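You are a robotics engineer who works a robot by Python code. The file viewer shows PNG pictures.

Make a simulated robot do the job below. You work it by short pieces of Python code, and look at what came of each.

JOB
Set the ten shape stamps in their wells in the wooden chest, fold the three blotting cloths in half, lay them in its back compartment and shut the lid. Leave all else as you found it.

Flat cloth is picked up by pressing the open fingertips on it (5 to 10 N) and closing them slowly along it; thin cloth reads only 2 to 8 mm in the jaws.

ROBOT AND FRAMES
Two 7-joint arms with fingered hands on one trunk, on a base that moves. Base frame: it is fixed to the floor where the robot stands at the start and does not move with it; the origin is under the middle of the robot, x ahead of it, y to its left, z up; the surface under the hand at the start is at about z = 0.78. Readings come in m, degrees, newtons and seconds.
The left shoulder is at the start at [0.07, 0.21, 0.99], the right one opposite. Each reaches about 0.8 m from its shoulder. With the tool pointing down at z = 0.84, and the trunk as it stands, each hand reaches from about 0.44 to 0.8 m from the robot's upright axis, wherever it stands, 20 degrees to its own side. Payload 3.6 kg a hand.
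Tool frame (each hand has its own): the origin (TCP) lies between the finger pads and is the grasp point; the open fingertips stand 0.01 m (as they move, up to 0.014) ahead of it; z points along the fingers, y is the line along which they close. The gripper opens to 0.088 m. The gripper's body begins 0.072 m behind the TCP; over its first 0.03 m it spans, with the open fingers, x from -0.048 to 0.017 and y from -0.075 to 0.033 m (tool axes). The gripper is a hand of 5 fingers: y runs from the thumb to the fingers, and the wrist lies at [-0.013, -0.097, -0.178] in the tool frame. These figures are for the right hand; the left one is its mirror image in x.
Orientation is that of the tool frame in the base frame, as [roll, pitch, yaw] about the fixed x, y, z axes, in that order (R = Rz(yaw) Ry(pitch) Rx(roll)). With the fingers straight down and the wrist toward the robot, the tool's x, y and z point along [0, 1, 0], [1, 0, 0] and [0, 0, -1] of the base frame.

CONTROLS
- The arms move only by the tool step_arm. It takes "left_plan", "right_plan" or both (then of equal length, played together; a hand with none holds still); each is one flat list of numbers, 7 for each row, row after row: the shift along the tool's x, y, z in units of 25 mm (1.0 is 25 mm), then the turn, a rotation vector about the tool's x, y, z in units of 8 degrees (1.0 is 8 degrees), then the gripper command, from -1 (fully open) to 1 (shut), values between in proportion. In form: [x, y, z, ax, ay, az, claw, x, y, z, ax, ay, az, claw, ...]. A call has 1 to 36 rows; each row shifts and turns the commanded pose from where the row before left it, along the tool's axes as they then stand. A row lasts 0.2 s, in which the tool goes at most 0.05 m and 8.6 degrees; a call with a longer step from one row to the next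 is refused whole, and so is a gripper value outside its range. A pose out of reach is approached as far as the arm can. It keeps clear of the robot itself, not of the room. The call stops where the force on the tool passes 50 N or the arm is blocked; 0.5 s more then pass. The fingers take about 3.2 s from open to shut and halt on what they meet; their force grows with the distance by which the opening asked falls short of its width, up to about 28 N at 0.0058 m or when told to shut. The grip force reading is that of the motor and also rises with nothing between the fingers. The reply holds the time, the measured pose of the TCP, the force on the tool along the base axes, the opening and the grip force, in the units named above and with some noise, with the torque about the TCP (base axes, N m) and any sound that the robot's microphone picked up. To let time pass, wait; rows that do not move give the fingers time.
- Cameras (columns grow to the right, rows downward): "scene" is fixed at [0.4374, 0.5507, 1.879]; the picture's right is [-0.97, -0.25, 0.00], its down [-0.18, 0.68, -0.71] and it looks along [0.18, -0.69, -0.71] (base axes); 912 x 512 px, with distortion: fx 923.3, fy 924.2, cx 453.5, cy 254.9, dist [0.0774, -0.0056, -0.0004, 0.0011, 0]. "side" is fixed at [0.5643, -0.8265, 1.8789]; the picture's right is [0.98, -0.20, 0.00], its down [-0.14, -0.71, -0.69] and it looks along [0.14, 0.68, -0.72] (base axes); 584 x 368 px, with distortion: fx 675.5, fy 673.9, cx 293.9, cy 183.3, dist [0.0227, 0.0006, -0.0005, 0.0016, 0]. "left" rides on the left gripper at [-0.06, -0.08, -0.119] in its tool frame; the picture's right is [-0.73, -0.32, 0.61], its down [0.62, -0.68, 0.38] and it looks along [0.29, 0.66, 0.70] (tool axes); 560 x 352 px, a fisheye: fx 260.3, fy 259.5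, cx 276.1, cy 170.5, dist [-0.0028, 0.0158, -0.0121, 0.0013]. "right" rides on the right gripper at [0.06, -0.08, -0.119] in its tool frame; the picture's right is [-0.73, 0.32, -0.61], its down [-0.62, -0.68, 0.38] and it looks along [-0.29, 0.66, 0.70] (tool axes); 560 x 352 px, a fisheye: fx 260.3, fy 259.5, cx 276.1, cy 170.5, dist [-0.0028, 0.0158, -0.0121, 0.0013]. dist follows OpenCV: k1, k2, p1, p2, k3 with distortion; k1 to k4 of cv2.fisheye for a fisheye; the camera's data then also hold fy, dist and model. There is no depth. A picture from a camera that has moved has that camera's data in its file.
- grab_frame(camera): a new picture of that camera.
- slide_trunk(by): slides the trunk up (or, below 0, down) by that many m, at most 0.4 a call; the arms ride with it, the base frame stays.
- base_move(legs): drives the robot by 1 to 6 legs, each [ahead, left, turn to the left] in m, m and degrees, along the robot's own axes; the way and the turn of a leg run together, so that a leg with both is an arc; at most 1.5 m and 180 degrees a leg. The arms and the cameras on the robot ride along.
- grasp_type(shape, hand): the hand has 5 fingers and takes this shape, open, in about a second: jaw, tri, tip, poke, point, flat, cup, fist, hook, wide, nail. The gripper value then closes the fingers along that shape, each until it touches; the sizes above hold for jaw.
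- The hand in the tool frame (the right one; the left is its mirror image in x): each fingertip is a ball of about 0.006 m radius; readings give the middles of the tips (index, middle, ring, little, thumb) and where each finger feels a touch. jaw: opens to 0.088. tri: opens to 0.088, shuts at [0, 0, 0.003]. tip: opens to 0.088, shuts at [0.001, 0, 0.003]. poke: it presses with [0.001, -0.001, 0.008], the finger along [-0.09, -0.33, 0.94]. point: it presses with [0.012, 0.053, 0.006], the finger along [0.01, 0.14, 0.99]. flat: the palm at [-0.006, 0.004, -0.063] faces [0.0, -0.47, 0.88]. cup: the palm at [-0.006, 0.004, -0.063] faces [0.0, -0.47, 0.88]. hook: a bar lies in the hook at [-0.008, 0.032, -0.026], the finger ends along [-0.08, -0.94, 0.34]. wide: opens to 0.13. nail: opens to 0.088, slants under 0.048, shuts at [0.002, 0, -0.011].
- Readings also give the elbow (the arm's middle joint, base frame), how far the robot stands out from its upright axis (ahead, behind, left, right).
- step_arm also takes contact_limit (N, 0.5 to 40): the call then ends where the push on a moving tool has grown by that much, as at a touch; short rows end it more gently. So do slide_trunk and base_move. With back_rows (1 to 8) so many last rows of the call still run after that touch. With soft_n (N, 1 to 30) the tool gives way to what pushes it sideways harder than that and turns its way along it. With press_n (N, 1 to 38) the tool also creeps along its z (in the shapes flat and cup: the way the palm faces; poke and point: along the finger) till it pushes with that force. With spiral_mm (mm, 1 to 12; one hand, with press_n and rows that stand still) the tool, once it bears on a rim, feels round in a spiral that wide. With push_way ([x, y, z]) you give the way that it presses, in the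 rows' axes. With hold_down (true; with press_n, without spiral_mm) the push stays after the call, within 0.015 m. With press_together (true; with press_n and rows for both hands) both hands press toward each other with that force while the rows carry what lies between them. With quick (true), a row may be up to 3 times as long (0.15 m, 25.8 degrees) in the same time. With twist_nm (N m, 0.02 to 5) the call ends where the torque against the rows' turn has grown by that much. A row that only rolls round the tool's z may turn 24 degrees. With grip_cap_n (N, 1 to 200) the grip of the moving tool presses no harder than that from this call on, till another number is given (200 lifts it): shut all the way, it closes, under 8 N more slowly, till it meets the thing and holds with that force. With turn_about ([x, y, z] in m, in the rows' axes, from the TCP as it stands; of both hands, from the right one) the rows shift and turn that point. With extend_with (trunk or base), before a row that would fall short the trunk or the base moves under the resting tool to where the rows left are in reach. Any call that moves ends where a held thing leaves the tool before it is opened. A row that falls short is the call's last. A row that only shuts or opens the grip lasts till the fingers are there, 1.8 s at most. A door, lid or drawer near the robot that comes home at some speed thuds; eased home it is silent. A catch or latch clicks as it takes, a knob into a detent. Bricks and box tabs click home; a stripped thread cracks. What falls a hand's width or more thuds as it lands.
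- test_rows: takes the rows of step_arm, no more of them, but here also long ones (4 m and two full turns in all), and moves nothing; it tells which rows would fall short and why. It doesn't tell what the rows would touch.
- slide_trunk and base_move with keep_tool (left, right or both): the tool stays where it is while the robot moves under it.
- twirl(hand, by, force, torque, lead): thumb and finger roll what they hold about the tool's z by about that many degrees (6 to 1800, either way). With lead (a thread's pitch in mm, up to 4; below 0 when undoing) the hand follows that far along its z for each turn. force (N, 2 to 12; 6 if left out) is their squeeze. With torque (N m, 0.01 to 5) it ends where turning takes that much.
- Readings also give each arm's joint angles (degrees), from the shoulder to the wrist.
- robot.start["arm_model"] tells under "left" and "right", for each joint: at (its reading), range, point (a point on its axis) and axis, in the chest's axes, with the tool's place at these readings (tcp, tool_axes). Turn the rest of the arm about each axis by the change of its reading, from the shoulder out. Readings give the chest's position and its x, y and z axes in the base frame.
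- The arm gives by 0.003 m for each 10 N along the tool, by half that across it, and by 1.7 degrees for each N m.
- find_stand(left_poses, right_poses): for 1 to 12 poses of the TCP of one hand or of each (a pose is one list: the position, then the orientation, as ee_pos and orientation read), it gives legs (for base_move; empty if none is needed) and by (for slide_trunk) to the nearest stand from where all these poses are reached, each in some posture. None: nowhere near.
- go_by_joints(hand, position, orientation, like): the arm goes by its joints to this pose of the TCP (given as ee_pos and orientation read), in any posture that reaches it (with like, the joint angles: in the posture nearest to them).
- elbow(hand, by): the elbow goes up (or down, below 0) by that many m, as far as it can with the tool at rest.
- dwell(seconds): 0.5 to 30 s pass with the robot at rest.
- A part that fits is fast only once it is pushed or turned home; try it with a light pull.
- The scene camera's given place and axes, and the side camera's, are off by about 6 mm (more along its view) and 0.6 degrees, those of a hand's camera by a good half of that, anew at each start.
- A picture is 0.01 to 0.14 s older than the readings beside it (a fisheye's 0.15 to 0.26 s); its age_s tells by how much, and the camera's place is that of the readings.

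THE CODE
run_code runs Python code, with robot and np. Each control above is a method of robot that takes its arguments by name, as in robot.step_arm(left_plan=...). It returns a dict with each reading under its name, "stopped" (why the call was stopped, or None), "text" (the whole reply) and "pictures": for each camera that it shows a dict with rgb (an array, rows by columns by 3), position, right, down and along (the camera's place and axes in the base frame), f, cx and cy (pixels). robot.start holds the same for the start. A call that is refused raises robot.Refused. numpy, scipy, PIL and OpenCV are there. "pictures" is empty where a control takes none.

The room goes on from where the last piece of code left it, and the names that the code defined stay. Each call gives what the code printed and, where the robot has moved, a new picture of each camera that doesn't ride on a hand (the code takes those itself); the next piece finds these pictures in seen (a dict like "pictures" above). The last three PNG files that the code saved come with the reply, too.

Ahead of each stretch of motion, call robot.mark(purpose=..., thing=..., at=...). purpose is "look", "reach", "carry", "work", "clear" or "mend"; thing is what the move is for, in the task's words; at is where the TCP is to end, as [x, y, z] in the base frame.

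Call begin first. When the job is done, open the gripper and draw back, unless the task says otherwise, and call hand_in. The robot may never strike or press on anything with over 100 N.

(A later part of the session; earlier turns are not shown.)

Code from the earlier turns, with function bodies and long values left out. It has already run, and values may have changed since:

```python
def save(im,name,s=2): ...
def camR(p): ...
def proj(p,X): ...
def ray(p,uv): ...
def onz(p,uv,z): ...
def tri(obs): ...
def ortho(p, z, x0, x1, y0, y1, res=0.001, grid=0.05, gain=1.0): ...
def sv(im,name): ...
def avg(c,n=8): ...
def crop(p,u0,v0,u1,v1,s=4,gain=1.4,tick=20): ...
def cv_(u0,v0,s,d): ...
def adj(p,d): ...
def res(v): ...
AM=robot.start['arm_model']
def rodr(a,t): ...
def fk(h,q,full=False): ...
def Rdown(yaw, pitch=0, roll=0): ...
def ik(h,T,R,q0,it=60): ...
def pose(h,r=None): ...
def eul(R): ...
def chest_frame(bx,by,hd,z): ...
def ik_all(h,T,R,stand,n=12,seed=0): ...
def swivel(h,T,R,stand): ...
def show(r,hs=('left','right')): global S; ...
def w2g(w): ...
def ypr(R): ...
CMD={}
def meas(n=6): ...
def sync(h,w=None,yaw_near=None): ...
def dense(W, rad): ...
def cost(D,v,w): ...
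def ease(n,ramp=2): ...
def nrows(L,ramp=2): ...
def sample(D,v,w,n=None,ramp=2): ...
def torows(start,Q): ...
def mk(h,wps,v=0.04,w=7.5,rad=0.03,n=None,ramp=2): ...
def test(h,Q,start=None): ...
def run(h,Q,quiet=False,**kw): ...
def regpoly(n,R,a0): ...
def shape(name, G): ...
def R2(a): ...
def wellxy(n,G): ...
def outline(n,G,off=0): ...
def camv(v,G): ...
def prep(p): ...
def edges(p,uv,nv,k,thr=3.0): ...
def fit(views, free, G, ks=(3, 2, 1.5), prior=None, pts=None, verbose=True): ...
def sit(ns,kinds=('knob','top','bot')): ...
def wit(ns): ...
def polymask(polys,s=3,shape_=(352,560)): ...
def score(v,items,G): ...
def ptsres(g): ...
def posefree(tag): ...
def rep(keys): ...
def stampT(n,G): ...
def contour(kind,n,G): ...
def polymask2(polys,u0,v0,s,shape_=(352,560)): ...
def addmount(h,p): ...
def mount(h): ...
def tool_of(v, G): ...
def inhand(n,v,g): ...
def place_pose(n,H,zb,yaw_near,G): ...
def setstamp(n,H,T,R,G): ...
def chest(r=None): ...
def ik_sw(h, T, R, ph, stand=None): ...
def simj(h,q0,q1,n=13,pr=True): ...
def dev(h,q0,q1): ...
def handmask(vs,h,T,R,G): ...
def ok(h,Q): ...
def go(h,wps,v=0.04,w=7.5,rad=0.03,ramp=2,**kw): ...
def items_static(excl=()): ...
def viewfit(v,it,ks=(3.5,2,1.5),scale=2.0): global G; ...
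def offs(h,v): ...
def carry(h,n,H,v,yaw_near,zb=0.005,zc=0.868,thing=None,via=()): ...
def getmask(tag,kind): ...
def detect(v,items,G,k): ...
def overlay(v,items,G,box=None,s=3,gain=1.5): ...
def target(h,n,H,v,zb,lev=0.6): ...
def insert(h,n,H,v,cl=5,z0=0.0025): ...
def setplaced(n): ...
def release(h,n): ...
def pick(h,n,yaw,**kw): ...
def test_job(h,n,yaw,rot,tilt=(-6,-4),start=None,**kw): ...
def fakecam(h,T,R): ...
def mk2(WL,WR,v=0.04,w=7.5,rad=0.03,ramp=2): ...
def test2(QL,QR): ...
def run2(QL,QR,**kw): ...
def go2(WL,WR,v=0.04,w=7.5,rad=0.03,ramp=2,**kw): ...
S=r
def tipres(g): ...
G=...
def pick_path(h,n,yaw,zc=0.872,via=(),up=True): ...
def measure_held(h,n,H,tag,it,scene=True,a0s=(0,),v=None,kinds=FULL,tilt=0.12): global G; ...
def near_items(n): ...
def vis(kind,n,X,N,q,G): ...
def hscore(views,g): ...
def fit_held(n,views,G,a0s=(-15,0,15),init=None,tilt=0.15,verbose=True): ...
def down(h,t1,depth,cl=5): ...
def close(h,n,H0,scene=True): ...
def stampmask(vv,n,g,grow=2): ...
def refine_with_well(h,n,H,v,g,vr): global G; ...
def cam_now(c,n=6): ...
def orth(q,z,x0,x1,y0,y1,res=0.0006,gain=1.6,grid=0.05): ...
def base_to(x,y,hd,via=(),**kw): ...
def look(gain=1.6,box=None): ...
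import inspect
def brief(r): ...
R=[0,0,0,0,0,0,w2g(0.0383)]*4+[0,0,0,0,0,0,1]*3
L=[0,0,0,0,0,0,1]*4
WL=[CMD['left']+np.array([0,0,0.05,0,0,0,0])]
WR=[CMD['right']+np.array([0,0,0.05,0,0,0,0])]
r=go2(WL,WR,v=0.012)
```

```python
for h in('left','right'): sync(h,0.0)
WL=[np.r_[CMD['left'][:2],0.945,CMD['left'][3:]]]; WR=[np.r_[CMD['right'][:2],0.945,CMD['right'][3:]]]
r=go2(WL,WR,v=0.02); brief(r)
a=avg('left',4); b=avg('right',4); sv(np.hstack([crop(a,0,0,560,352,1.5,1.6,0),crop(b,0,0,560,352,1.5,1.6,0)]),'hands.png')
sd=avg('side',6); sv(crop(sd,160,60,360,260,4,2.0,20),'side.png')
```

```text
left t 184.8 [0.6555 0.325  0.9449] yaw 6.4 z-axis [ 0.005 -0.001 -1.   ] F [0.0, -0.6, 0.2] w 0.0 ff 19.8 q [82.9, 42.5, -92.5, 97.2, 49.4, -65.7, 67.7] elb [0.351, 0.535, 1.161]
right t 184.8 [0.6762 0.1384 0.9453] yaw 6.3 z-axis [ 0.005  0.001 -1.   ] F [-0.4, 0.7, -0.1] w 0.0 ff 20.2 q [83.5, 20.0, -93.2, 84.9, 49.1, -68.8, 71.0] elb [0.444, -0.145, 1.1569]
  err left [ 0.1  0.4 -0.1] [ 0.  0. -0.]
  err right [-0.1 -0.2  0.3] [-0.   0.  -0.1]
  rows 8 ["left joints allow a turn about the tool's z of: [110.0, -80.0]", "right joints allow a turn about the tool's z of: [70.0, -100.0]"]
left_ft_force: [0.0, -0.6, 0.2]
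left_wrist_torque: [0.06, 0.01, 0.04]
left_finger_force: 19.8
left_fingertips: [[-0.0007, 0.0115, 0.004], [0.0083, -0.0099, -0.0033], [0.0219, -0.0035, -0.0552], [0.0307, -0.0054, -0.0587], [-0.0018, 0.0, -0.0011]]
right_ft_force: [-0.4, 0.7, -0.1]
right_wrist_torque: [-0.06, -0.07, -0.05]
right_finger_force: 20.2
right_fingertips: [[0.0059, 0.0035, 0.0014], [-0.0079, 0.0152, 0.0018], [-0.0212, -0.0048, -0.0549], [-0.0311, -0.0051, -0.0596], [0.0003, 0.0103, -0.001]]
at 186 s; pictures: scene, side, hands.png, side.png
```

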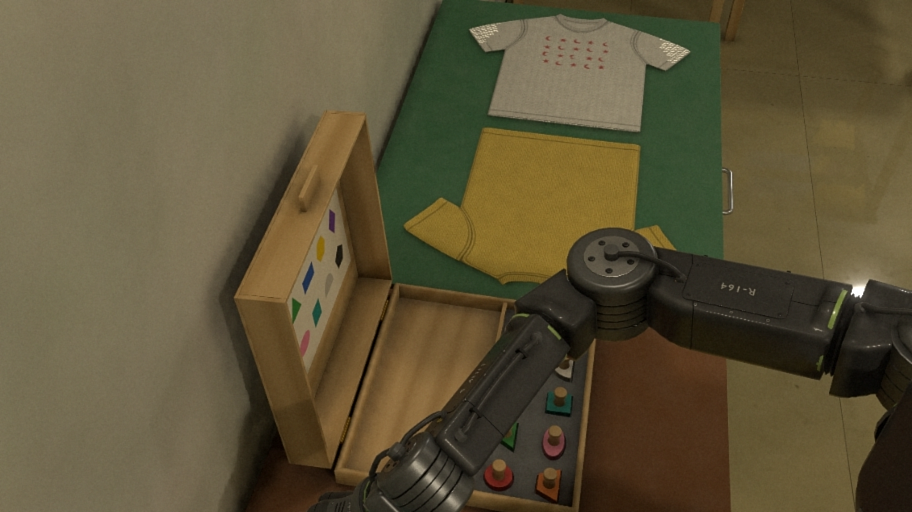

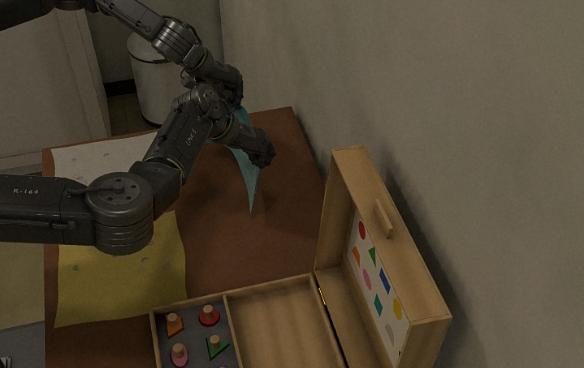

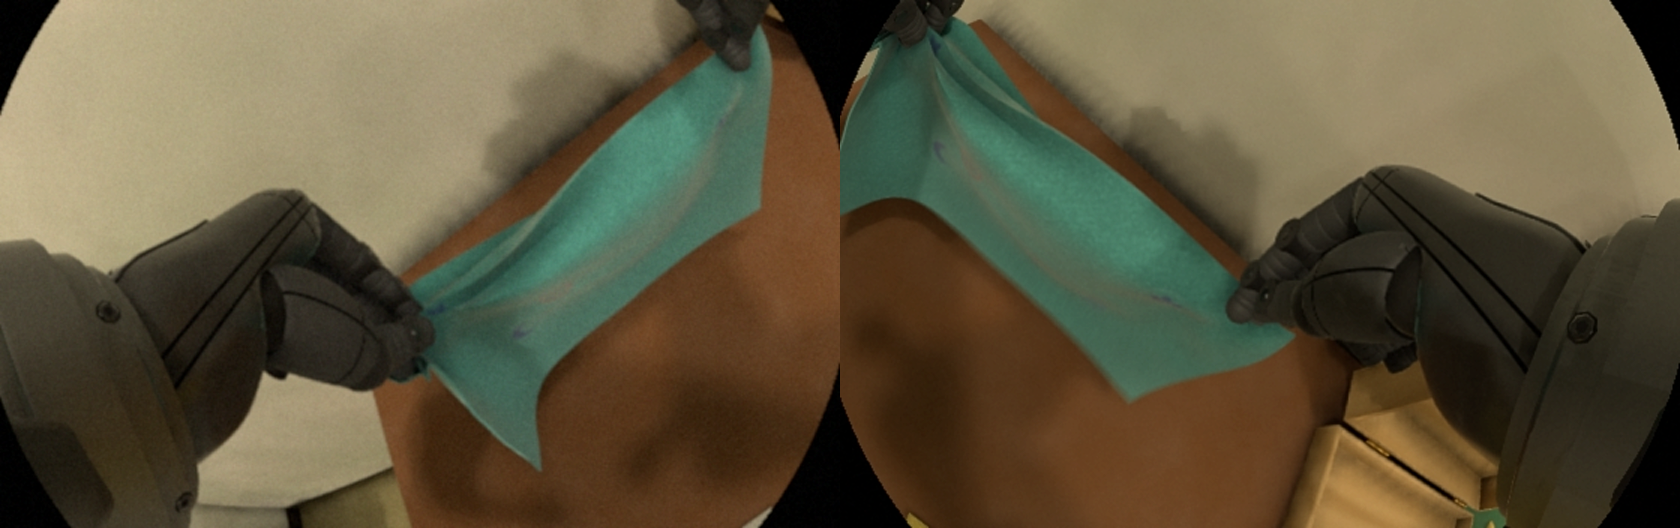

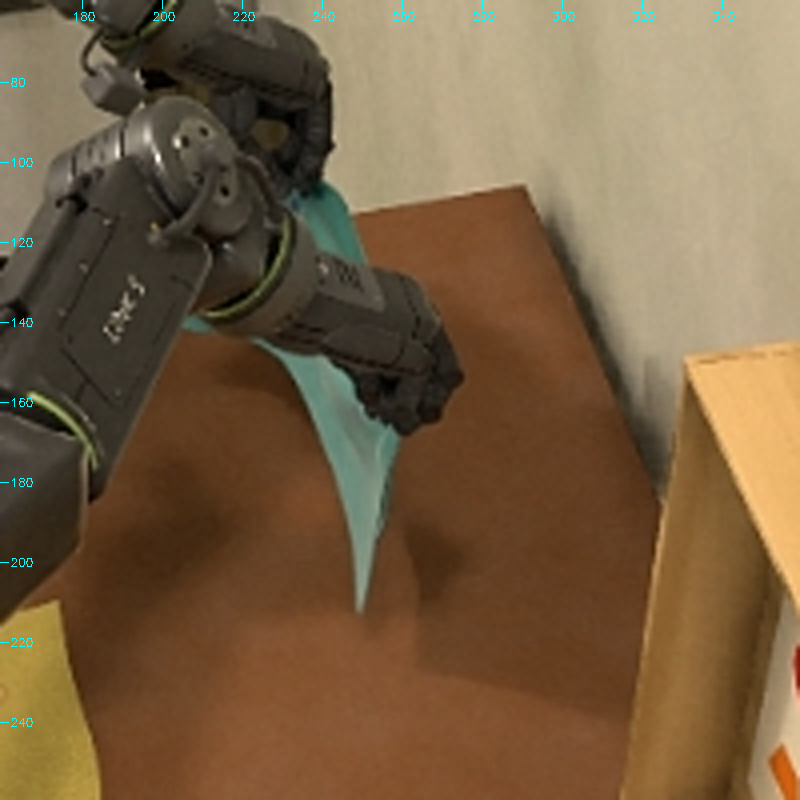

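```python
sd=avg('side',12); a=avg('left',6); b=avg('right',6)
sv(crop(sd,200,130,300,230,9,2.4,10),'side.png')
qL=camv(('left',a,'x'),G); qR=camv(('right',b,'x'),G); qS=camv(('side',sd,'x'),G)
print('NR',tri([(qL,(760/1.5,209/1.5)),(qR,((1130-840)/1.5,403/1.5)),(qS,(249.5,213))]))
print('NL',tri([(qL,(541/1.5,470/1.5)),(qS,(205,140))]))
sv(np.hstack([crop(a,240,0,540,330,2.5,1.8,20),crop(b,0,0,320,330,2.5,1.8,20)]),'hands.png')
```

```text
NR (array([0.6632, 0.1277, 0.8128]), [0.0043, 0.0025, 0.0019])
NL (array([0.5924, 0.3272, 0.8557]), [0.0002, 0.0002])
at 186 s; pictures: side.png, hands.png
```

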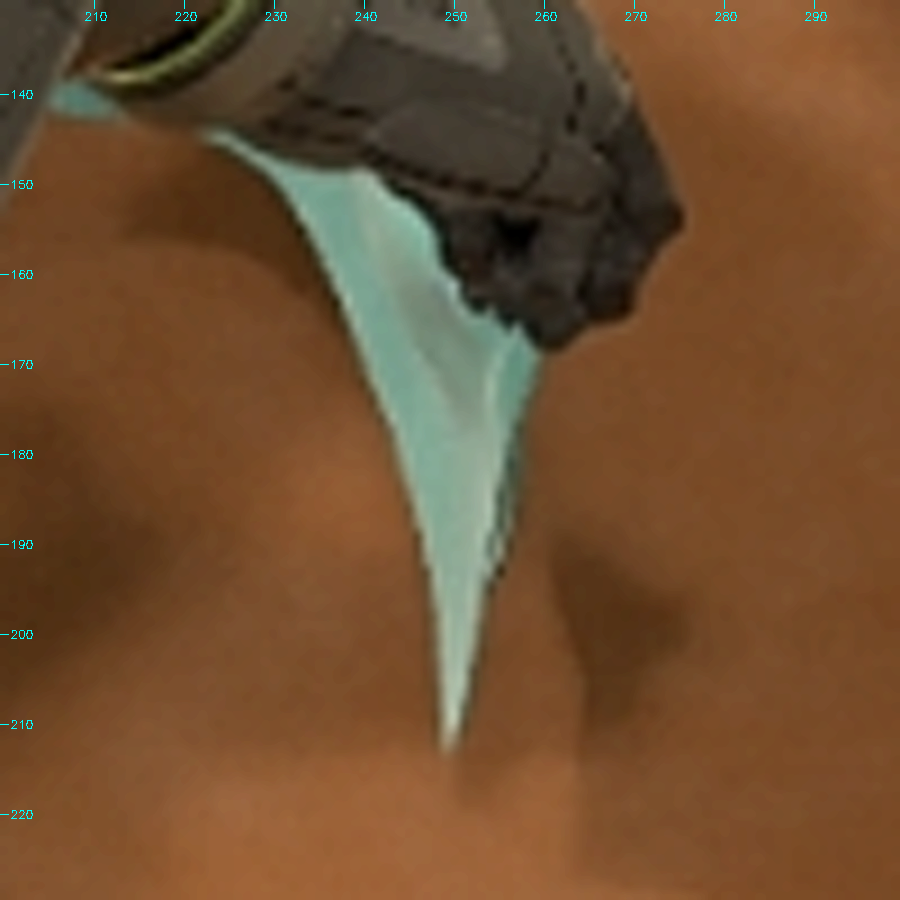

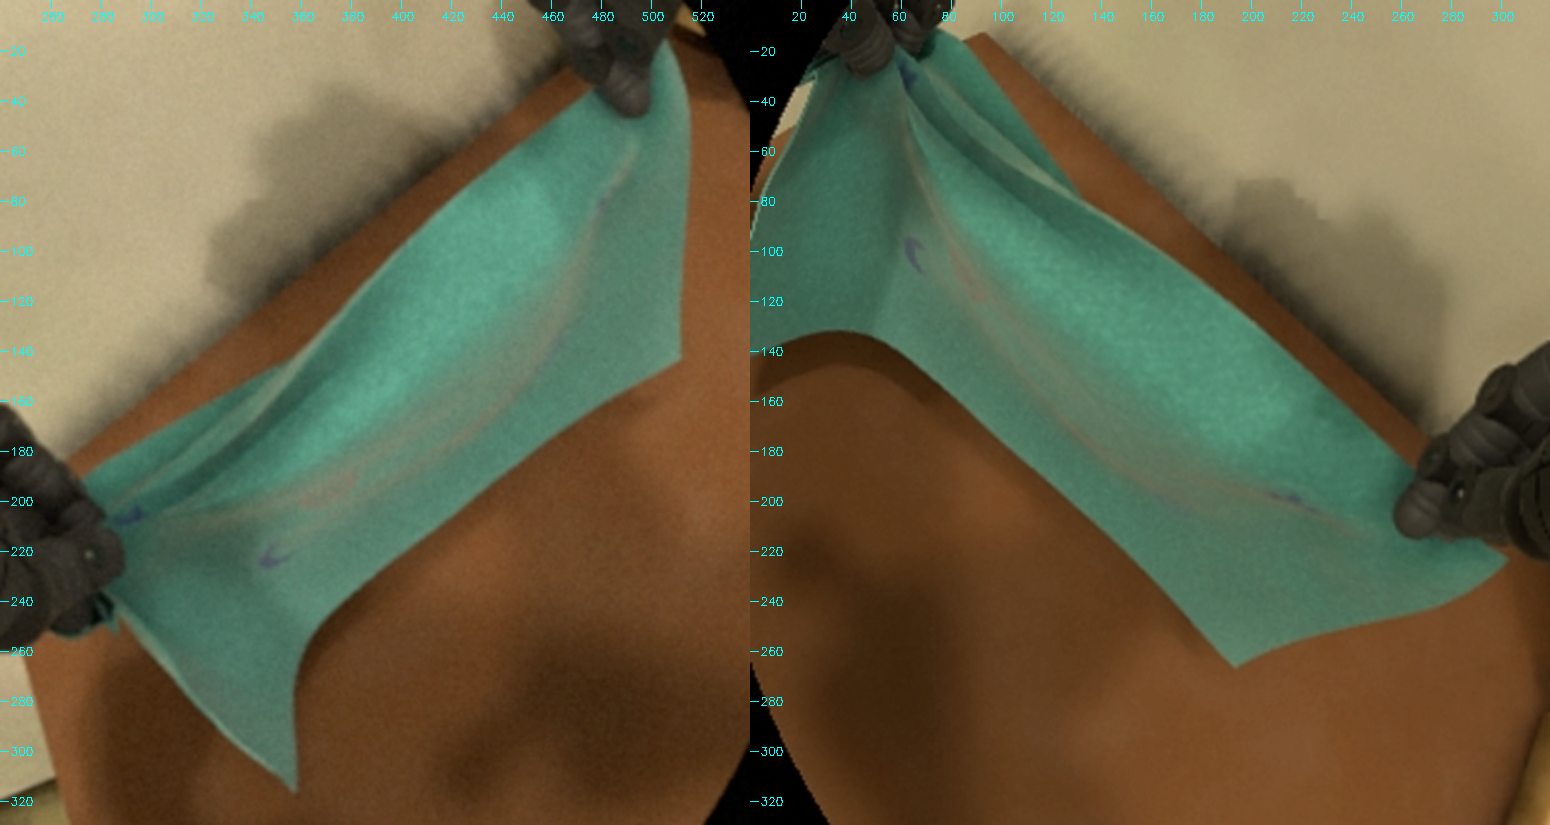

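```python
RNG=np.array(AM['left']['range'])
def margin(q): return np.min(np.minimum(q-RNG[:,0],RNG[:,1]-q))
def pair(c,yaw,pitch,sp,w=0.0):
    u=np.array([-np.sin(np.radians(yaw)),np.cos(np.radians(yaw)),0])
    c=np.array(c,float)
    return np.r_[c+u*sp/2,yaw,pitch,0,w],np.r_[c-u*sp/2,yaw,pitch,0,w]
def yc(x): return -0.229+(x-0.6775)*np.tan(np.radians(3.85))
sp=np.linalg.norm(CMD['left'][:3]-CMD['right'][:3]); print('spacing',sp)
keys=[((0.70,yc(0.70),0.975),-35),((0.725,yc(0.725),0.93),-35),((0.62,yc(0.62),0.803),-20)]
for stand in [(0.13,-0.10,3.7,1.192),(0.13,-0.10,-10,1.192),(0.10,-0.08,3.7,1.192),(0.06,-0.10,3.7,1.192),(0.06,-0.10,-8,1.192)]:
    print(stand)
    for c,p in keys:
        l,r_=pair(c,3.85,p,sp)
        for h,q in(('left',l),('right',r_)):
            out=[]
            for ph in (70,100,130):
                s=ik_sw(h,q[:3],Rdown(*q[3:6]),ph,stand)
                out.append((ph,int(margin(s[0])),s[0].round().astype(int).tolist()) if s else None)
            print('  ',h[0],c[0],out)
```

```text
spacing 0.18717053721138913
(0.13, -0.1, 3.7, 1.192)
   l 0.7 [(70, -6, [93, 4, -116, 99, 17, -87, 117]), (100, -9, [71, 9, -93, 99, -1, -90, 93]), (130, -5, [49, 6, -70, 99, -20, -86, 70])]
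   r 0.7 [(70, 18, [100, 64, -128, 122, -9, -54, 111]), (100, 22, [38, 65, -55, 122, -2, -52, 77]), (130, 22, [12, 44, -17, 122, 5, -53, 43])]
   l 0.725 [(70, 0, [87, 2, -119, 90, 13, -81, 118]), (100, -1, [67, 8, -95, 90, -5, -83, 96]), (130, 3, [47, 5, -71, 90, -23, -77, 75])]
   r 0.725 [(70, 25, [88, 60, -121, 112, -14, -52, 114]), (100, 32, [38, 60, -60, 112, -9, -47, 82]), (130, 32, [13, 41, -22, 112, 0, -45, 46])]
   l 0.62 [(70, -1, [79, -3, -128, 93, 19, -82, 128]), (100, -5, [60, 7, -106, 93, 1, -86, 106]), (130, -1, [38, 8, -82, 93, -17, -83, 84])]
   r 0.62 [(70, 27, [65, 63, -114, 115, -16, -53, 111]), (100, 28, [13, 59, -50, 115, -10, -47, 78]), (130, 28, [-8, 39, -17, 115, 0, -45, 42])]
(0.13, -0.1, -10, 1.192)
   l 0.7 [(70, -14, [94, 20, -119, 112, 17, -96, 121]), (100, -17, [68, 26, -91, 112, -3, -99, 95]), (130, -12, [43, 21, -62, 112, -22, -93, 70])]
   r 0.7 [(70, 26, [95, 43, -121, 111, -5, -50, 110]), (100, 31, [61, 47, -78, 111, 0, -49, 77]), (130, 30, [33, 35, -41, 111, 5, -51, 44])]
   l 0.725 [(70, -9, [88, 19, -121, 103, 11, -90, 122]), (100, -10, [65, 26, -92, 103, -7, -91, 98]), (130, -3, [40, 20, -63, 103, -24, -85, 74])]
   r 0.725 [(70, 27, [87, 39, -119, 100, -11, -47, 114]), (100, 37, [58, 42, -80, 100, -6, -44, 81]), (130, 38, [34, 32, -45, 100, 1, -43, 47])]
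   l 0.62 [(70, -9, [79, 11, -129, 104, 18, -90, 134]), (100, -12, [57, 22, -103, 104, -1, -94, 110]), (130, -8, [33, 21, -75, 104, -20, -89, 87])]
   r 0.62 [(70, 25, [75, 43, -122, 106, -10, -49, 111]), (100, 35, [43, 47, -79, 106, -6, -46, 78]), (130, 35, [15, 36, -42, 106, 1, -45, 44])]
(0.1, -0.08, 3.7, 1.192)
   l 0.7 [(70, 0, [92, 0, -115, 90, 18, -82, 114]), (100, -4, [72, 5, -92, 90, 0, -85, 93]), (130, 0, [51, 1, -69, 90, -19, -81, 71])]
   r 0.7 [(70, 21, [99, 64, -126, 114, -8, -48, 110]), (100, 29, [40, 64, -55, 114, 1, -46, 75]), (130, 29, [16, 44, -17, 114, 10, -48, 40])]
   l 0.725 [(70, 5, [86, -3, -118, 79, 14, -76, 115]), (100, 3, [68, 3, -94, 79, -4, -77, 95]), (130, 8, [50, 0, -70, 79, -22, -73, 76])]
   r 0.725 [(70, 28, [87, 59, -119, 104, -14, -45, 114]), (100, 39, [41, 59, -60, 104, -6, -41, 79]), (130, 39, [18, 41, -22, 104, 5, -41, 42])]
   l 0.62 [(70, 4, [78, -6, -127, 84, 21, -77, 124]), (100, 0, [60, 2, -104, 84, 3, -81, 104]), (130, 2, [41, 3, -80, 84, -16, -79, 83])]
   r 0.62 [(70, 34, [65, 63, -111, 109, -14, -46, 109]), (100, 35, [16, 59, -49, 109, -5, -42, 74]), (130, 35, [-3, 39, -16, 109, 6, -42, 37])]
(0.06, -0.1, 3.7, 1.192)
   l 0.7 [(70, 6, [91, 2, -115, 83, 17, -74, 111]), (100, 3, [72, 6, -91, 83, 0, -77, 91]), (130, 6, [53, 2, -66, 83, -17, -74, 70])]
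   r 0.7 [(70, 25, [96, 57, -121, 106, -4, -46, 110]), (100, 35, [52, 58, -65, 106, 2, -45, 75]), (130, 33, [26, 42, -26, 106, 8, -48, 42])]
   l 0.725 [(70, 13, [85, -1, -117, 72, 13, -68, 113]), (100, 12, [68, 3, -92, 72, -4, -69, 94]), (130, 15, [52, 0, -67, 72, -21, -65, 75])]
   r 0.725 [(70, 30, [86, 52, -117, 95, -11, -43, 114]), (100, 41, [51, 53, -67, 95, -4, -40, 80]), (130, 41, [28, 38, -30, 95, 4, -39, 44])]
   l 0.62 [(70, 10, [77, -3, -125, 79, 20, -70, 120]), (100, 6, [60, 4, -101, 79, 3, -74, 100]), (130, 8, [42, 4, -76, 79, -15, -72, 80])]
   r 0.62 [(70, 33, [70, 56, -114, 102, -9, -45, 110]), (100, 38, [30, 55, -60, 102, -3, -42, 75]), (130, 38, [8, 38, -24, 102, 5, -43, 40])]
(0.06, -0.1, -8, 1.192)
   l 0.7 [(70, 0, [92, 18, -116, 96, 16, -82, 115]), (100, -3, [70, 22, -88, 96, -1, -85, 92]), (130, 0, [48, 16, -59, 96, -18, -81, 69])]
   r 0.7 [(70, 29, [92, 38, -117, 95, -2, -41, 109]), (100, 39, [65, 41, -78, 95, 4, -42, 75]), (130, 36, [42, 31, -43, 95, 8, -45, 42])]
   l 0.725 [(70, 5, [87, 15, -118, 86, 12, -76, 116]), (100, 3, [66, 20, -89, 86, -5, -77, 95]), (130, 8, [46, 15, -60, 86, -21, -72, 74])]
   r 0.725 [(70, 31, [85, 33, -116, 83, -8, -37, 114]), (100, 45, [62, 36, -80, 83, -2, -36, 79]), (130, 45, [42, 27, -46, 83, 4, -36, 45])]
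   l 0.62 [(70, 3, [78, 12, -125, 90, 18, -78, 125]), (100, 0, [58, 19, -97, 90, 1, -81, 103]), (130, 2, [37, 16, -69, 90, -16, -78, 81])]
   r 0.62 [(70, 28, [75, 38, -118, 92, -5, -41, 109]), (100, 40, [48, 41, -79, 92, 1, -40, 75]), (130, 39, [25, 31, -44, 92, 6, -42, 41])]
at 186 s; pictures: none, as the robot has not moved
```

```python
def base_clear(bx,by,hd,P):
    d=R2(-np.radians(hd))@(np.array(P)-[bx,by]); q=np.abs(d)-0.15
    return np.linalg.norm(np.maximum(q,0))+min(max(q),0)-0.08
legR=[(0.275,-0.365),(0.275,-0.41),(0.32,-0.365),(0.275,-0.45)]
res=[]
for bx in (0.0,0.03,0.06,0.09):
  for by in (-0.10,-0.14,-0.18,-0.22):
    for hd in (0,3.7,10):
      cl=min(base_clear(bx,by,hd,P) for P in legR)
      if cl<0.02: continue
      for z in (1.192,):
        m=[]
        for c,p in keys:
            l,r_=pair(c,3.85,p,sp)
            for h,q in(('left',l),('right',r_)):
                s=ik_sw(h,q[:3],Rdown(*q[3:6]),85,(bx,by,hd,z)); m.append(int(margin(s[0])) if s else -99)
        res.append((min(m),bx,by,hd,z,round(cl,3),m))
for x in sorted(res,reverse=True)[:20]: print(x)
```

```text
(25, 0.0, -0.22, 10, 1.192, np.float64(0.024), [25, 27, 27, 33, 26, 28])
(20, 0.0, -0.18, 10, 1.192, np.float64(0.039), [23, 31, 20, 37, 25, 32])
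(20, 0.0, -0.22, 3.7, 1.192, np.float64(0.036), [20, 29, 28, 36, 22, 30])
(18, 0.0, -0.18, 3.7, 1.192, np.float64(0.044), [18, 33, 26, 39, 20, 34])
(18, 0.0, -0.22, 0, 1.192, np.float64(0.045), [18, 31, 25, 38, 20, 32])
(17, 0.0, -0.14, 3.7, 1.192, np.float64(0.064), [17, 38, 24, 44, 19, 39])
(16, 0.03, -0.14, 10, 1.192, np.float64(0.045), [16, 32, 18, 37, 18, 34])
(16, 0.0, -0.1, 3.7, 1.192, np.float64(0.09), [17, 43, 16, 49, 19, 44])
(16, 0.0, -0.18, 0, 1.192, np.float64(0.05), [16, 35, 23, 41, 18, 36])
(14, 0.0, -0.1, 0, 1.192, np.float64(0.09), [14, 44, 22, 50, 16, 45])
(14, 0.0, -0.14, 0, 1.192, np.float64(0.066), [14, 39, 22, 45, 16, 40])
(12, 0.0, -0.14, 10, 1.192, np.float64(0.065), [19, 36, 12, 41, 18, 37])
(11, 0.03, -0.14, 3.7, 1.192, np.float64(0.041), [11, 34, 18, 39, 13, 35])
(10, 0.03, -0.1, 10, 1.192, np.float64(0.08), [15, 38, 10, 42, 14, 40])
(10, 0.03, -0.1, 3.7, 1.192, np.float64(0.072), [10, 39, 18, 44, 13, 40])
(10, 0.03, -0.18, 0, 1.192, np.float64(0.021), [10, 30, 17, 36, 12, 31])
(9, 0.06, -0.1, 10, 1.192, np.float64(0.069), [9, 33, 15, 38, 12, 37])
(9, 0.06, -0.14, 10, 1.192, np.float64(0.031), [9, 28, 17, 33, 12, 30])
(8, 0.03, -0.14, 0, 1.192, np.float64(0.041), [8, 35, 16, 40, 11, 36])
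(7, 0.03, -0.1, 0, 1.192, np.float64(0.069), [7, 40, 15, 45, 10, 41])
at 186 s; pictures: none, as the robot has not moved
```

```python
robot.mark(purpose='carry',thing='teal blotting cloth',at=[0.615,-0.139,0.803])
l,r_=pair((0.680,0.165,0.985),3.85,-8,sp)
r=go2([l],[r_],v=0.03)
r=base_to(0.0,-0.16,3.7)
print(CMD)
a=avg('left',4); b=avg('right',4); sv(np.hstack([crop(a,0,0,560,352,1.5,1.6,0),crop(b,0,0,560,352,1.5,1.6,0)]),'hands.png')
```

```text
left t 188.0 [0.6739 0.2582 0.9853] yaw 3.9 z-axis [ 0.141  0.01  -0.99 ] F [0.1, 0.0, -0.1] w 0.0 ff 20.6 q [85.7, 34.3, -91.9, 97.7, 42.7, -69.1, 73.8] elb [0.379, 0.5, 1.171]
right t 188.0 [0.6857 0.0705 0.9852] yaw 3.7 z-axis [ 0.139  0.007 -0.99 ] F [0.0, 1.0, -0.1] w 0.0 ff 20.1 q [86.8, 32.4, -93.3, 96.7, 43.3, -68.6, 74.6] elb [0.426, -0.208, 1.175]
  err left [ 0.2 -0.2  0.3] [ 0.  -0.1  0. ]
  err right [-0.6 -1.1  0.2] [-0.1 -0.  -0.1]
  rows 5 ["left joints allow a turn about the tool's z of: [110.0, -80.0]", "right joints allow a turn about the tool's z of: [80.0, -110.0]"]
legs [[-0.079, -0.28, 0.295]]
left t 190.2 [ 0.6126 -0.013   0.9841] yaw 4.3 z-axis [ 0.141  0.011 -0.99 ] F [-0.1, -0.3, 0.3] w 0.0 ff 20.1 q [85.6, 34.3, -91.9, 97.7, 42.5, -69.1, 73.9] elb [0.316, 0.225, 1.171]
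right t 190.2 [ 0.6261 -0.2002  0.9849] yaw 4.1 z-axis [ 0.137  0.006 -0.991] F [-0.3, -0.2, 0.6] w 0.0 ff 19.5 q [86.8, 32.3, -93.3, 96.6, 43.4, -68.6, 74.5] elb [0.368, -0.482, 1.175]
[-0.0005, -0.1568, 3.8] [0.0058, -0.1533, 1.1922]
{'right': array([ 0.6261, -0.2002,  0.9849,  4.1   , -7.9   , -0.2   ,  0.    ]), 'left': array([ 0.6126, -0.013 ,  0.9841,  4.3   , -8.1   , -0.    ,  0.    ])}
at 191 s; pictures: scene, side, hands.png
```

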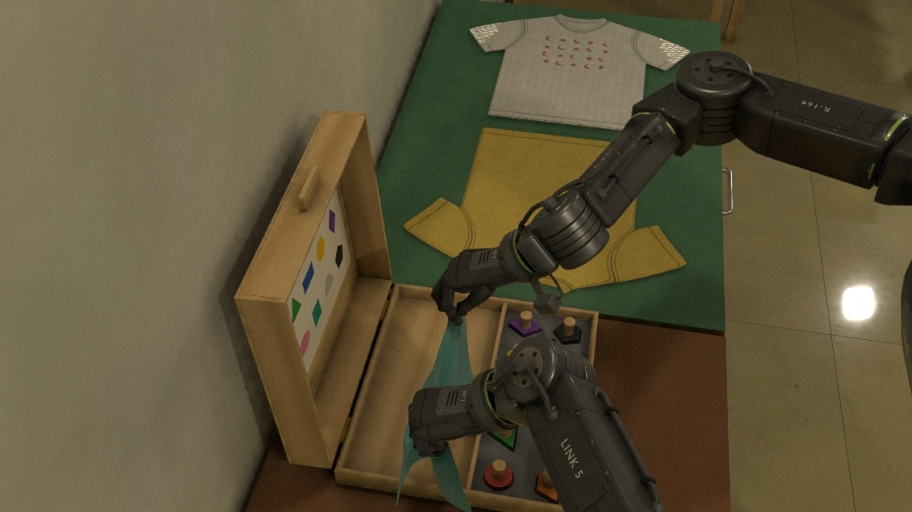

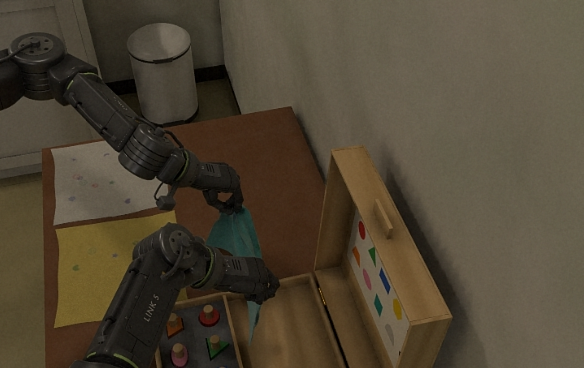

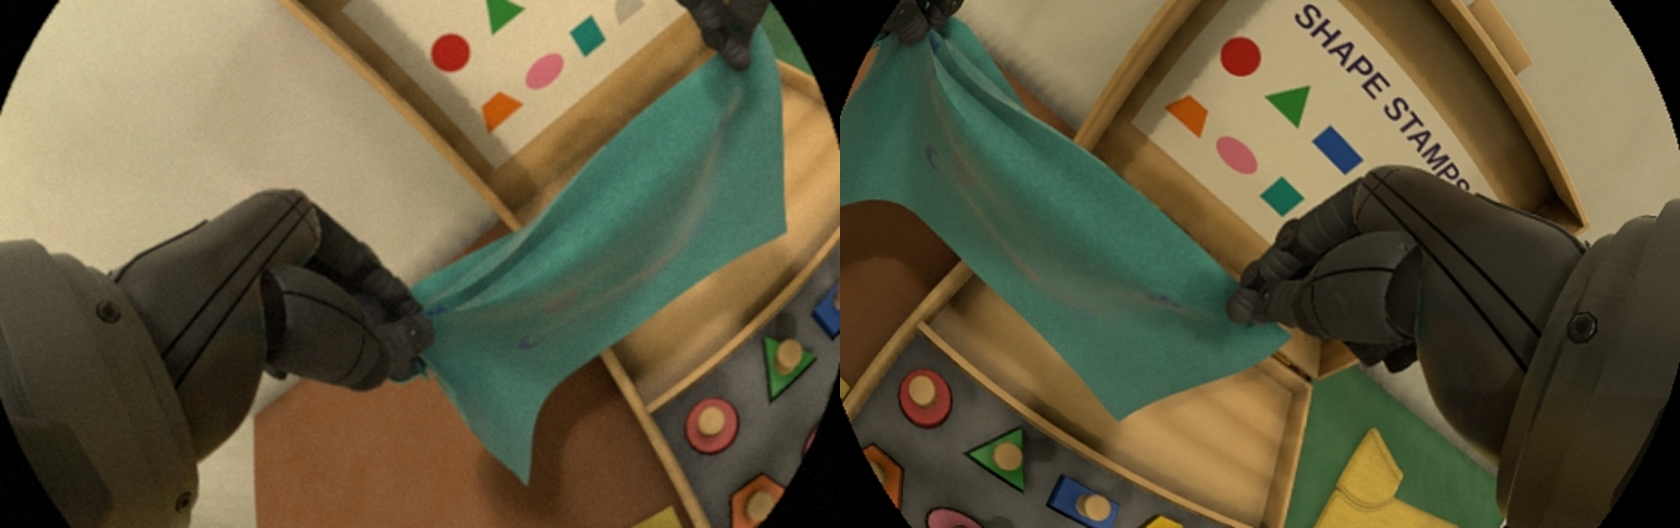

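```python
l1,r1=pair((0.675,-0.20,0.98),3.85,-22,sp)
l,r_=pair((0.708,yc(0.708),0.935),3.85,-35,sp)
r=go2([l1,l],[r1,r_],v=0.028,rad=0.04)
def views(box=(300,240,620,512),sbox=(180,200,380,368)):
    a=avg('left',3); b=avg('right',3); sv(np.hstack([crop(a,0,0,560,352,1.5,1.6,0),crop(b,0,0,560,352,1.5,1.6,0)]),'hands.png')
    sc=avg('scene',4); sd=avg('side',6)
    A=crop(sc,*box,3,1.7,20); B=crop(sd,*sbox,4,2.2,20); A=np.array(A); B=np.array(B)
    H=max(A.shape[0],B.shape[0]); pad=lambda X: np.pad(X,((0,H-X.shape[0]),(0,0),(0,0)))
    sv(np.hstack([pad(A),pad(B)]),'fixed.png'); return a,b,sc,sd
a,b,sc,sd=views()
```

```text
left t 193.6 [ 0.7013 -0.1344  0.9353] yaw 3.6 z-axis [ 0.574  0.039 -0.818] F [-0.3, 0.3, 1.0] w 0.0 ff 20.4 q [74.2, 8.7, -97.6, 69.8, 0.8, -60.9, 97.1] elb [0.35, 0.095, 1.106]
right t 193.6 [ 0.7135 -0.3215  0.9356] yaw 3.9 z-axis [ 0.572  0.043 -0.819] F [0.7, -0.7, -0.1] w 0.0 ff 19.8 q [69.6, 43.8, -90.0, 86.7, -3.7, -42.8, 92.8] elb [0.323, -0.537, 1.109]
  err left [-0.4 -0.8  0.3] [ 0.1 -0.1 -0.2]
  err right [-0.8 -1.2  0.6] [0.2 0.  0.1]
  rows 8 ["left joints allow a turn about the tool's z of: [120.0, -70.0]", "right joints allow a turn about the tool's z of: [130.0, -140.0]"]
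at 194 s; pictures: scene, side, hands.png, fixed.png
```

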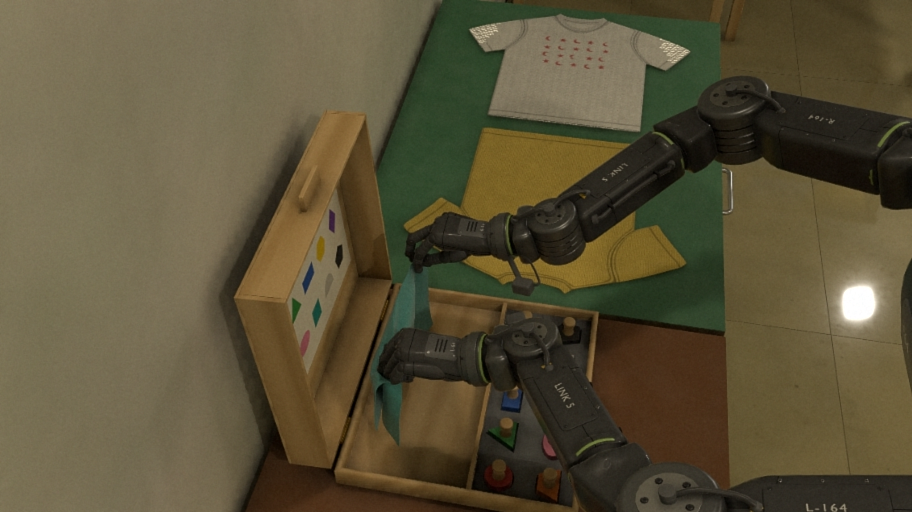

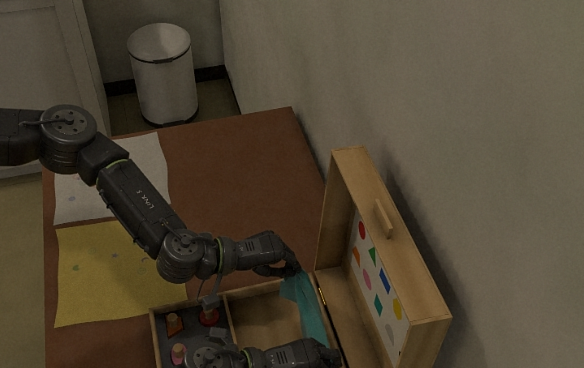

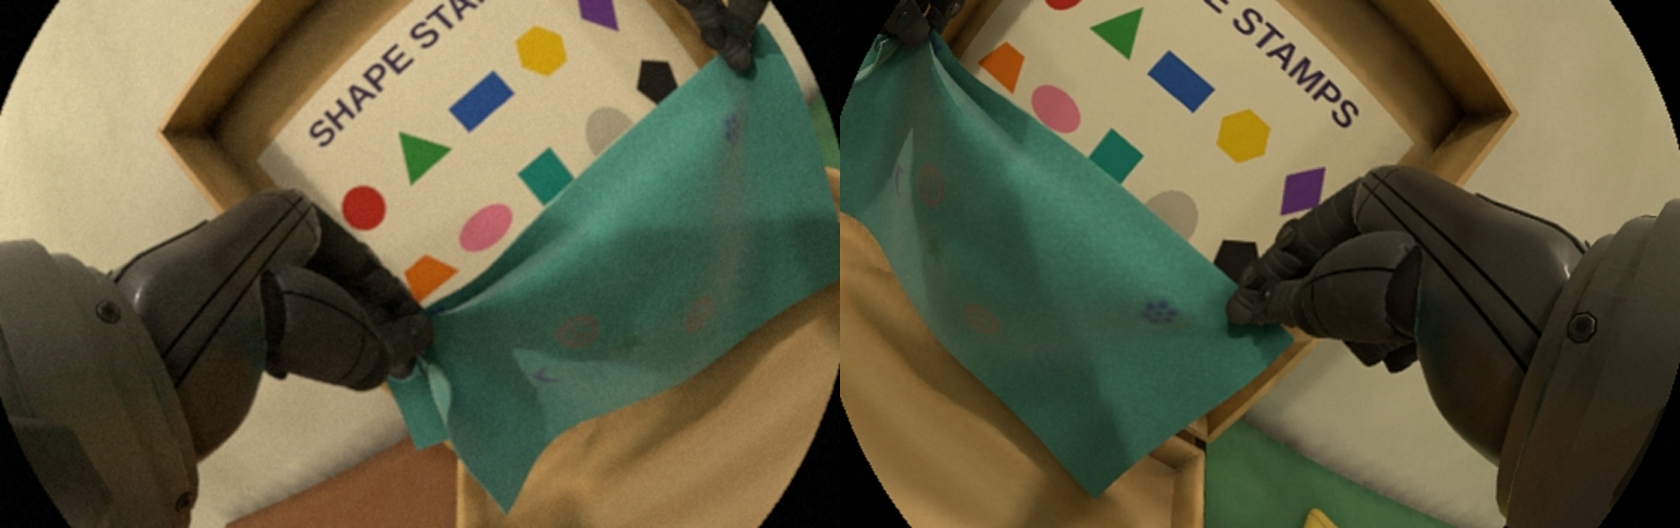

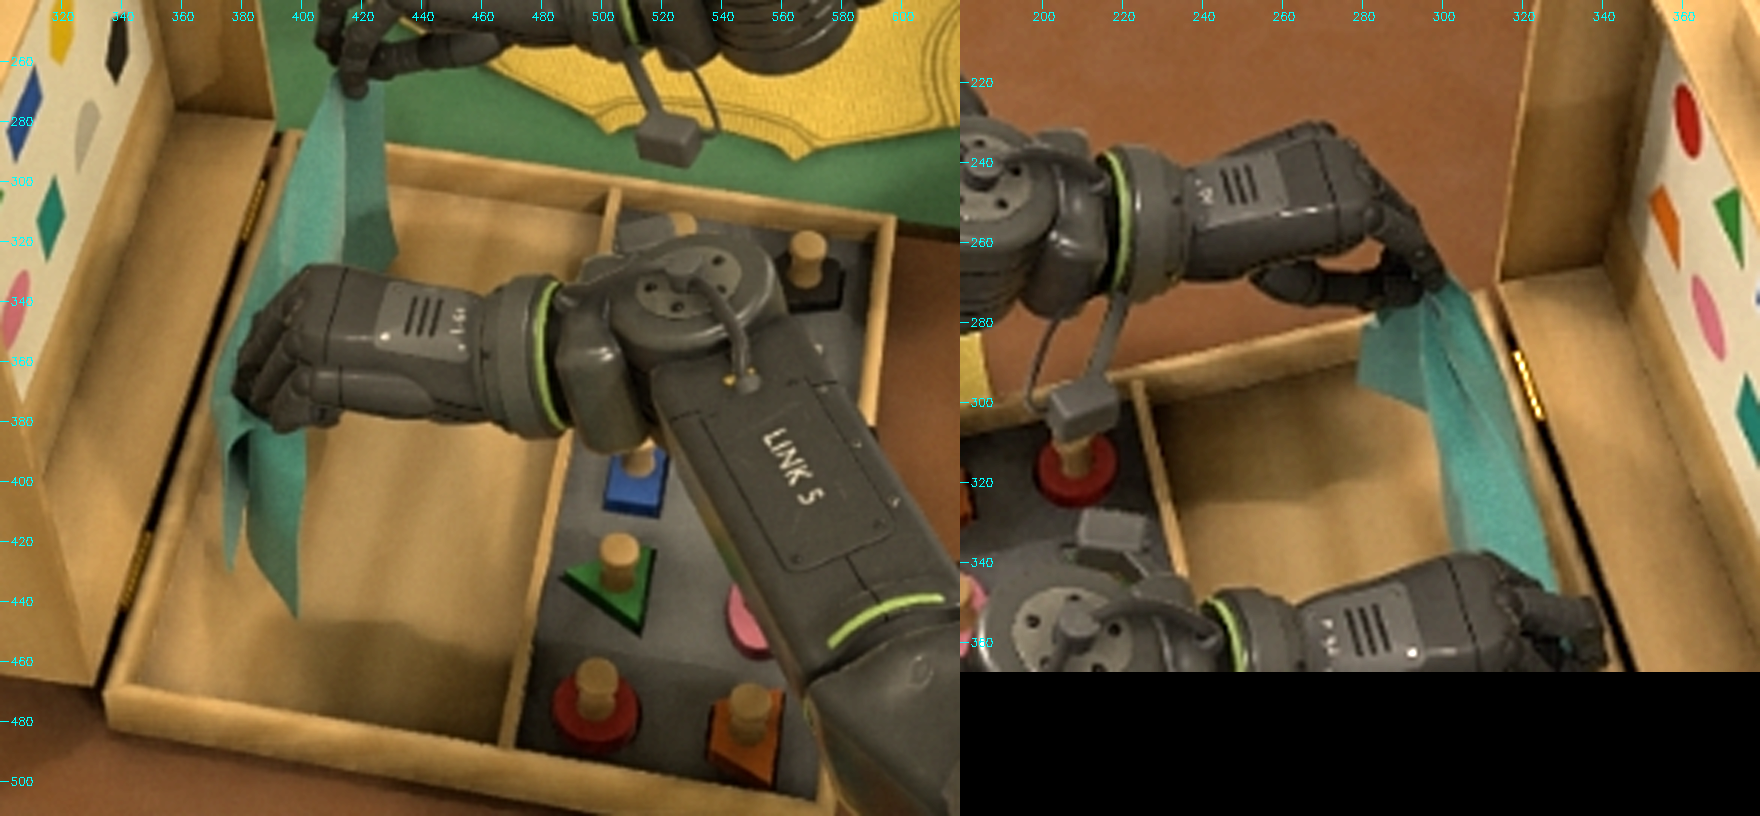

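```python
qL=camv(('left',a,'x'),G); qR=camv(('right',b,'x'),G); qS=camv(('side',sd,'x'),G); qC=camv(('scene',sc,'x'),G)
print('NL',tri([(qL,(507/1.5,513/1.5)),(qC,(398.5,445.5)),(qS,(279,296))]))
print('FL',tri([(qL,(415/1.5,449/1.5)),(qC,(376.5,430))]))
print('NR',tri([(qR,((1098-840)/1.5,498/1.5)),(qC,(432,324))]))
print('floor corner FL', onz(qC,(347,467),0.79))
```

```text
NL (array([ 0.6827, -0.1014,  0.8252]), [0.0005, 0.0006, 0.0002])
FL (array([ 0.7037, -0.0817,  0.8805]), [0.0006, 0.0006])
NR (array([ 0.7014, -0.3305,  0.8085]), [0.0004, 0.0004])
floor corner FL [ 0.7482 -0.074   0.79  ]
at 194 s; pictures: none, as the robot has not moved
```

```python
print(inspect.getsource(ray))
def on_tool_plane(q,uv,h,xt):
    o,d=ray(q,uv); T,R=pose(h,S); o2=R.T@(o-T); d2=R.T@d; t=(xt-o2[0])/d2[0]; return (o2+t*d2).round(4)
for uv in [(256,267),(263,270),(275,272),(285,272),(292,272)]:
    print(uv,[on_tool_plane(qS,uv,'left',x) for x in (0,-0.008)])
for uv in [(464,254),(455,256),(440,259),(428,260),(421,264)]:
    print(uv,[on_tool_plane(qC,uv,'right',x) for x in (0,0.008)])
sv(np.hstack([crop(sd,230,220,320,290,9,2.4,10)[:630],crop(sc,395,205,485,275,9,2.0,10)[:630]]),'thumb.png')
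```

```text
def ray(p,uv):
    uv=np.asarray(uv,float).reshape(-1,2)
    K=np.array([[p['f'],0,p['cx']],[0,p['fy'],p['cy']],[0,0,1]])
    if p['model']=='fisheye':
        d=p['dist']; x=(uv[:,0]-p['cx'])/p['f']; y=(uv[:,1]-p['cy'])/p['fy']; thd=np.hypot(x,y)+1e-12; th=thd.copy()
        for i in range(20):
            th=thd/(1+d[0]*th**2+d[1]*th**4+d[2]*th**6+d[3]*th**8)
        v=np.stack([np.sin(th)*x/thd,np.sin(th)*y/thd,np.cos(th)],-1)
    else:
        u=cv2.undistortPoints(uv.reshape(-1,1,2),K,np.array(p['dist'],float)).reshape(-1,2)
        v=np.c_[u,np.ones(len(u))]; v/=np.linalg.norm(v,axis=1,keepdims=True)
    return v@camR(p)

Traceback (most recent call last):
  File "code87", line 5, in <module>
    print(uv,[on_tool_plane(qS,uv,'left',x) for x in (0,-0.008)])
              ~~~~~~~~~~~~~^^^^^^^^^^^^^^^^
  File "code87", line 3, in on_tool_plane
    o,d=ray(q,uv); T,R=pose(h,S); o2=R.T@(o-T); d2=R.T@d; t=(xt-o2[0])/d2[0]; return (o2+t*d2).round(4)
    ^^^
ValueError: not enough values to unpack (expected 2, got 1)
at 194 s; pictures: none, as the robot has not moved
```

```python
def on_tool_plane(q,uv,h,xt):
    d=ray(q,uv)[0]; o=np.array(q['position']); T,R=pose(h,S); o2=R.T@(o-T); d2=R.T@d; t=(xt-o2[0])/d2[0]; return (o2+t*d2).round(4)
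for uv in [(256,267),(263,270),(275,272),(285,272),(292,272)]:
    print(uv,[on_tool_plane(qS,uv,'left',x) for x in (0,-0.008)])
for uv in [(464,254),(455,256),(440,259),(428,260),(421,264)]:
    print(uv,[on_tool_plane(qC,uv,'right',x) for x in (0,0.008)])
sv(np.hstack([np.array(crop(sd,230,220,320,290,9,2.4,10))[:630],np.array(crop(sc,395,205,485,275,9,2.0,10))[:630]]),'thumb.png')
```

```text
(256, 267) [array([ 0.    , -0.0287, -0.0681]), array([-0.008 , -0.0237, -0.0777])]
(263, 270) [array([-0.    , -0.0263, -0.0513]), array([-0.008 , -0.0213, -0.0611])]
(275, 272) [array([ 0.    , -0.0168, -0.029 ]), array([-0.008 , -0.0119, -0.039 ])]
(285, 272) [array([ 0.    , -0.0059, -0.0139]), array([-0.008 , -0.0012, -0.0241])]
(292, 272) [array([ 0.    ,  0.0018, -0.0032]), array([-0.008 ,  0.0065, -0.0135])]
(464, 254) [array([ 0.    , -0.0282, -0.067 ]), array([ 0.008 , -0.0247, -0.0743])]
(455, 256) [array([ 0.    , -0.0215, -0.0547]), array([ 0.008 , -0.018 , -0.0622])]
(440, 259) [array([ 0.    , -0.0098, -0.0345]), array([ 0.008 , -0.0064, -0.0421])]
(428, 260) [array([ 0.    ,  0.0013, -0.0204]), array([ 0.008 ,  0.0045, -0.0282])]
(421, 264) [array([ 0.    ,  0.004 , -0.0065]), array([ 0.008 ,  0.0072, -0.0144])]
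at 194 s; pictures: thumb.png
```

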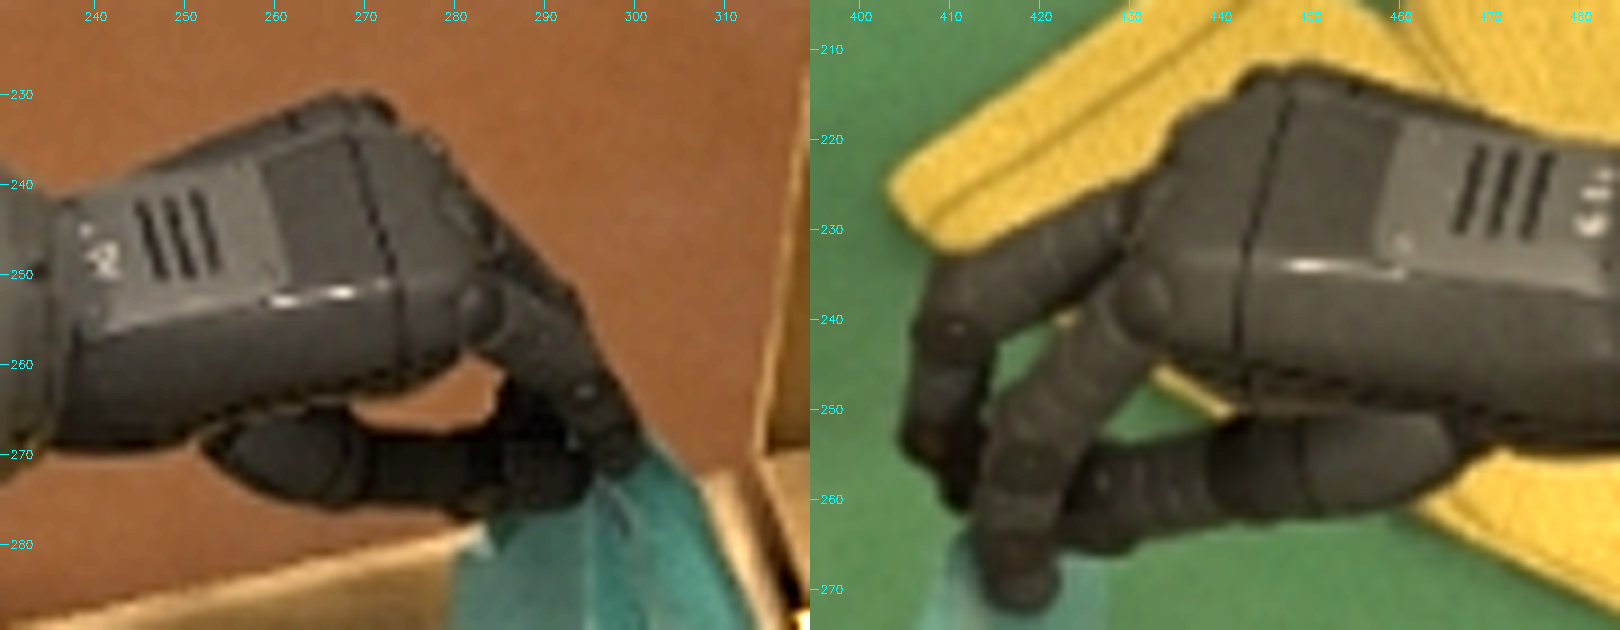

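```python
def laypath(pts,sp,w=0.0,dy=0.0):
    P=[pair((x,yc(x)+dy,z),3.85,p,sp,w) for x,z,p in pts]; return [p[0] for p in P],[p[1] for p in P]
WL,WR=laypath([(0.760,0.935,-35),(0.748,0.908,-35),(0.68,0.862,-30),(0.64,0.826,-22),(0.622,0.806,-16)],sp)
r=go2(WL,WR,v=0.014,rad=0.015); brief(r)
a,b,sc,sd=views()
```

```text
left t 198.0 [ 0.6156 -0.1406  0.8062] yaw 3.6 z-axis [ 0.277  0.021 -0.961] F [0.2, 0.0, 1.2] w 0.0 ff 19.8 q [64.8, 9.5, -99.2, 72.9, 11.1, -62.1, 93.8] elb [0.331, 0.099, 1.057]
right t 198.0 [ 0.6274 -0.3272  0.8063] yaw 3.8 z-axis [ 0.271  0.024 -0.962] F [0.9, 0.3, 0.3] w 0.0 ff 20.8 q [63.8, 45.0, -97.0, 89.6, 8.5, -44.0, 89.0] elb [0.309, -0.544, 1.084]
  err left [-0.1 -1.2  0.2] [ 0.2 -0.1 -0.2]
  err right [-0.9 -1.1  0.3] [0.3 0.2 0.1]
  rows 19 ["left joints allow a turn about the tool's z of: [70.0, -70.0]", "right joints allow a turn about the tool's z of: [50.0, -130.0]"]
left_ft_force: [0.2, 0.0, 1.2]
left_wrist_torque: [0.0, 0.13, 0.02]
left_finger_force: 19.8
left_fingertips: [[-0.0007, 0.0115, 0.004], [0.0083, -0.0099, -0.0033], [0.0219, -0.0035, -0.0552], [0.0307, -0.0054, -0.0587], [-0.0018, 0.0, -0.0011]]
right_ft_force: [0.9, 0.3, 0.3]
right_wrist_torque: [0.02, 0.1, -0.02]
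right_finger_force: 20.8
right_fingertips: [[0.0059, 0.0035, 0.0014], [-0.0083, 0.0153, 0.0018], [-0.0212, -0.0048, -0.0549], [-0.0311, -0.0051, -0.0596], [0.0003, 0.0103, -0.001]]
at 198 s; pictures: scene, side, hands.png, fixed.png
```

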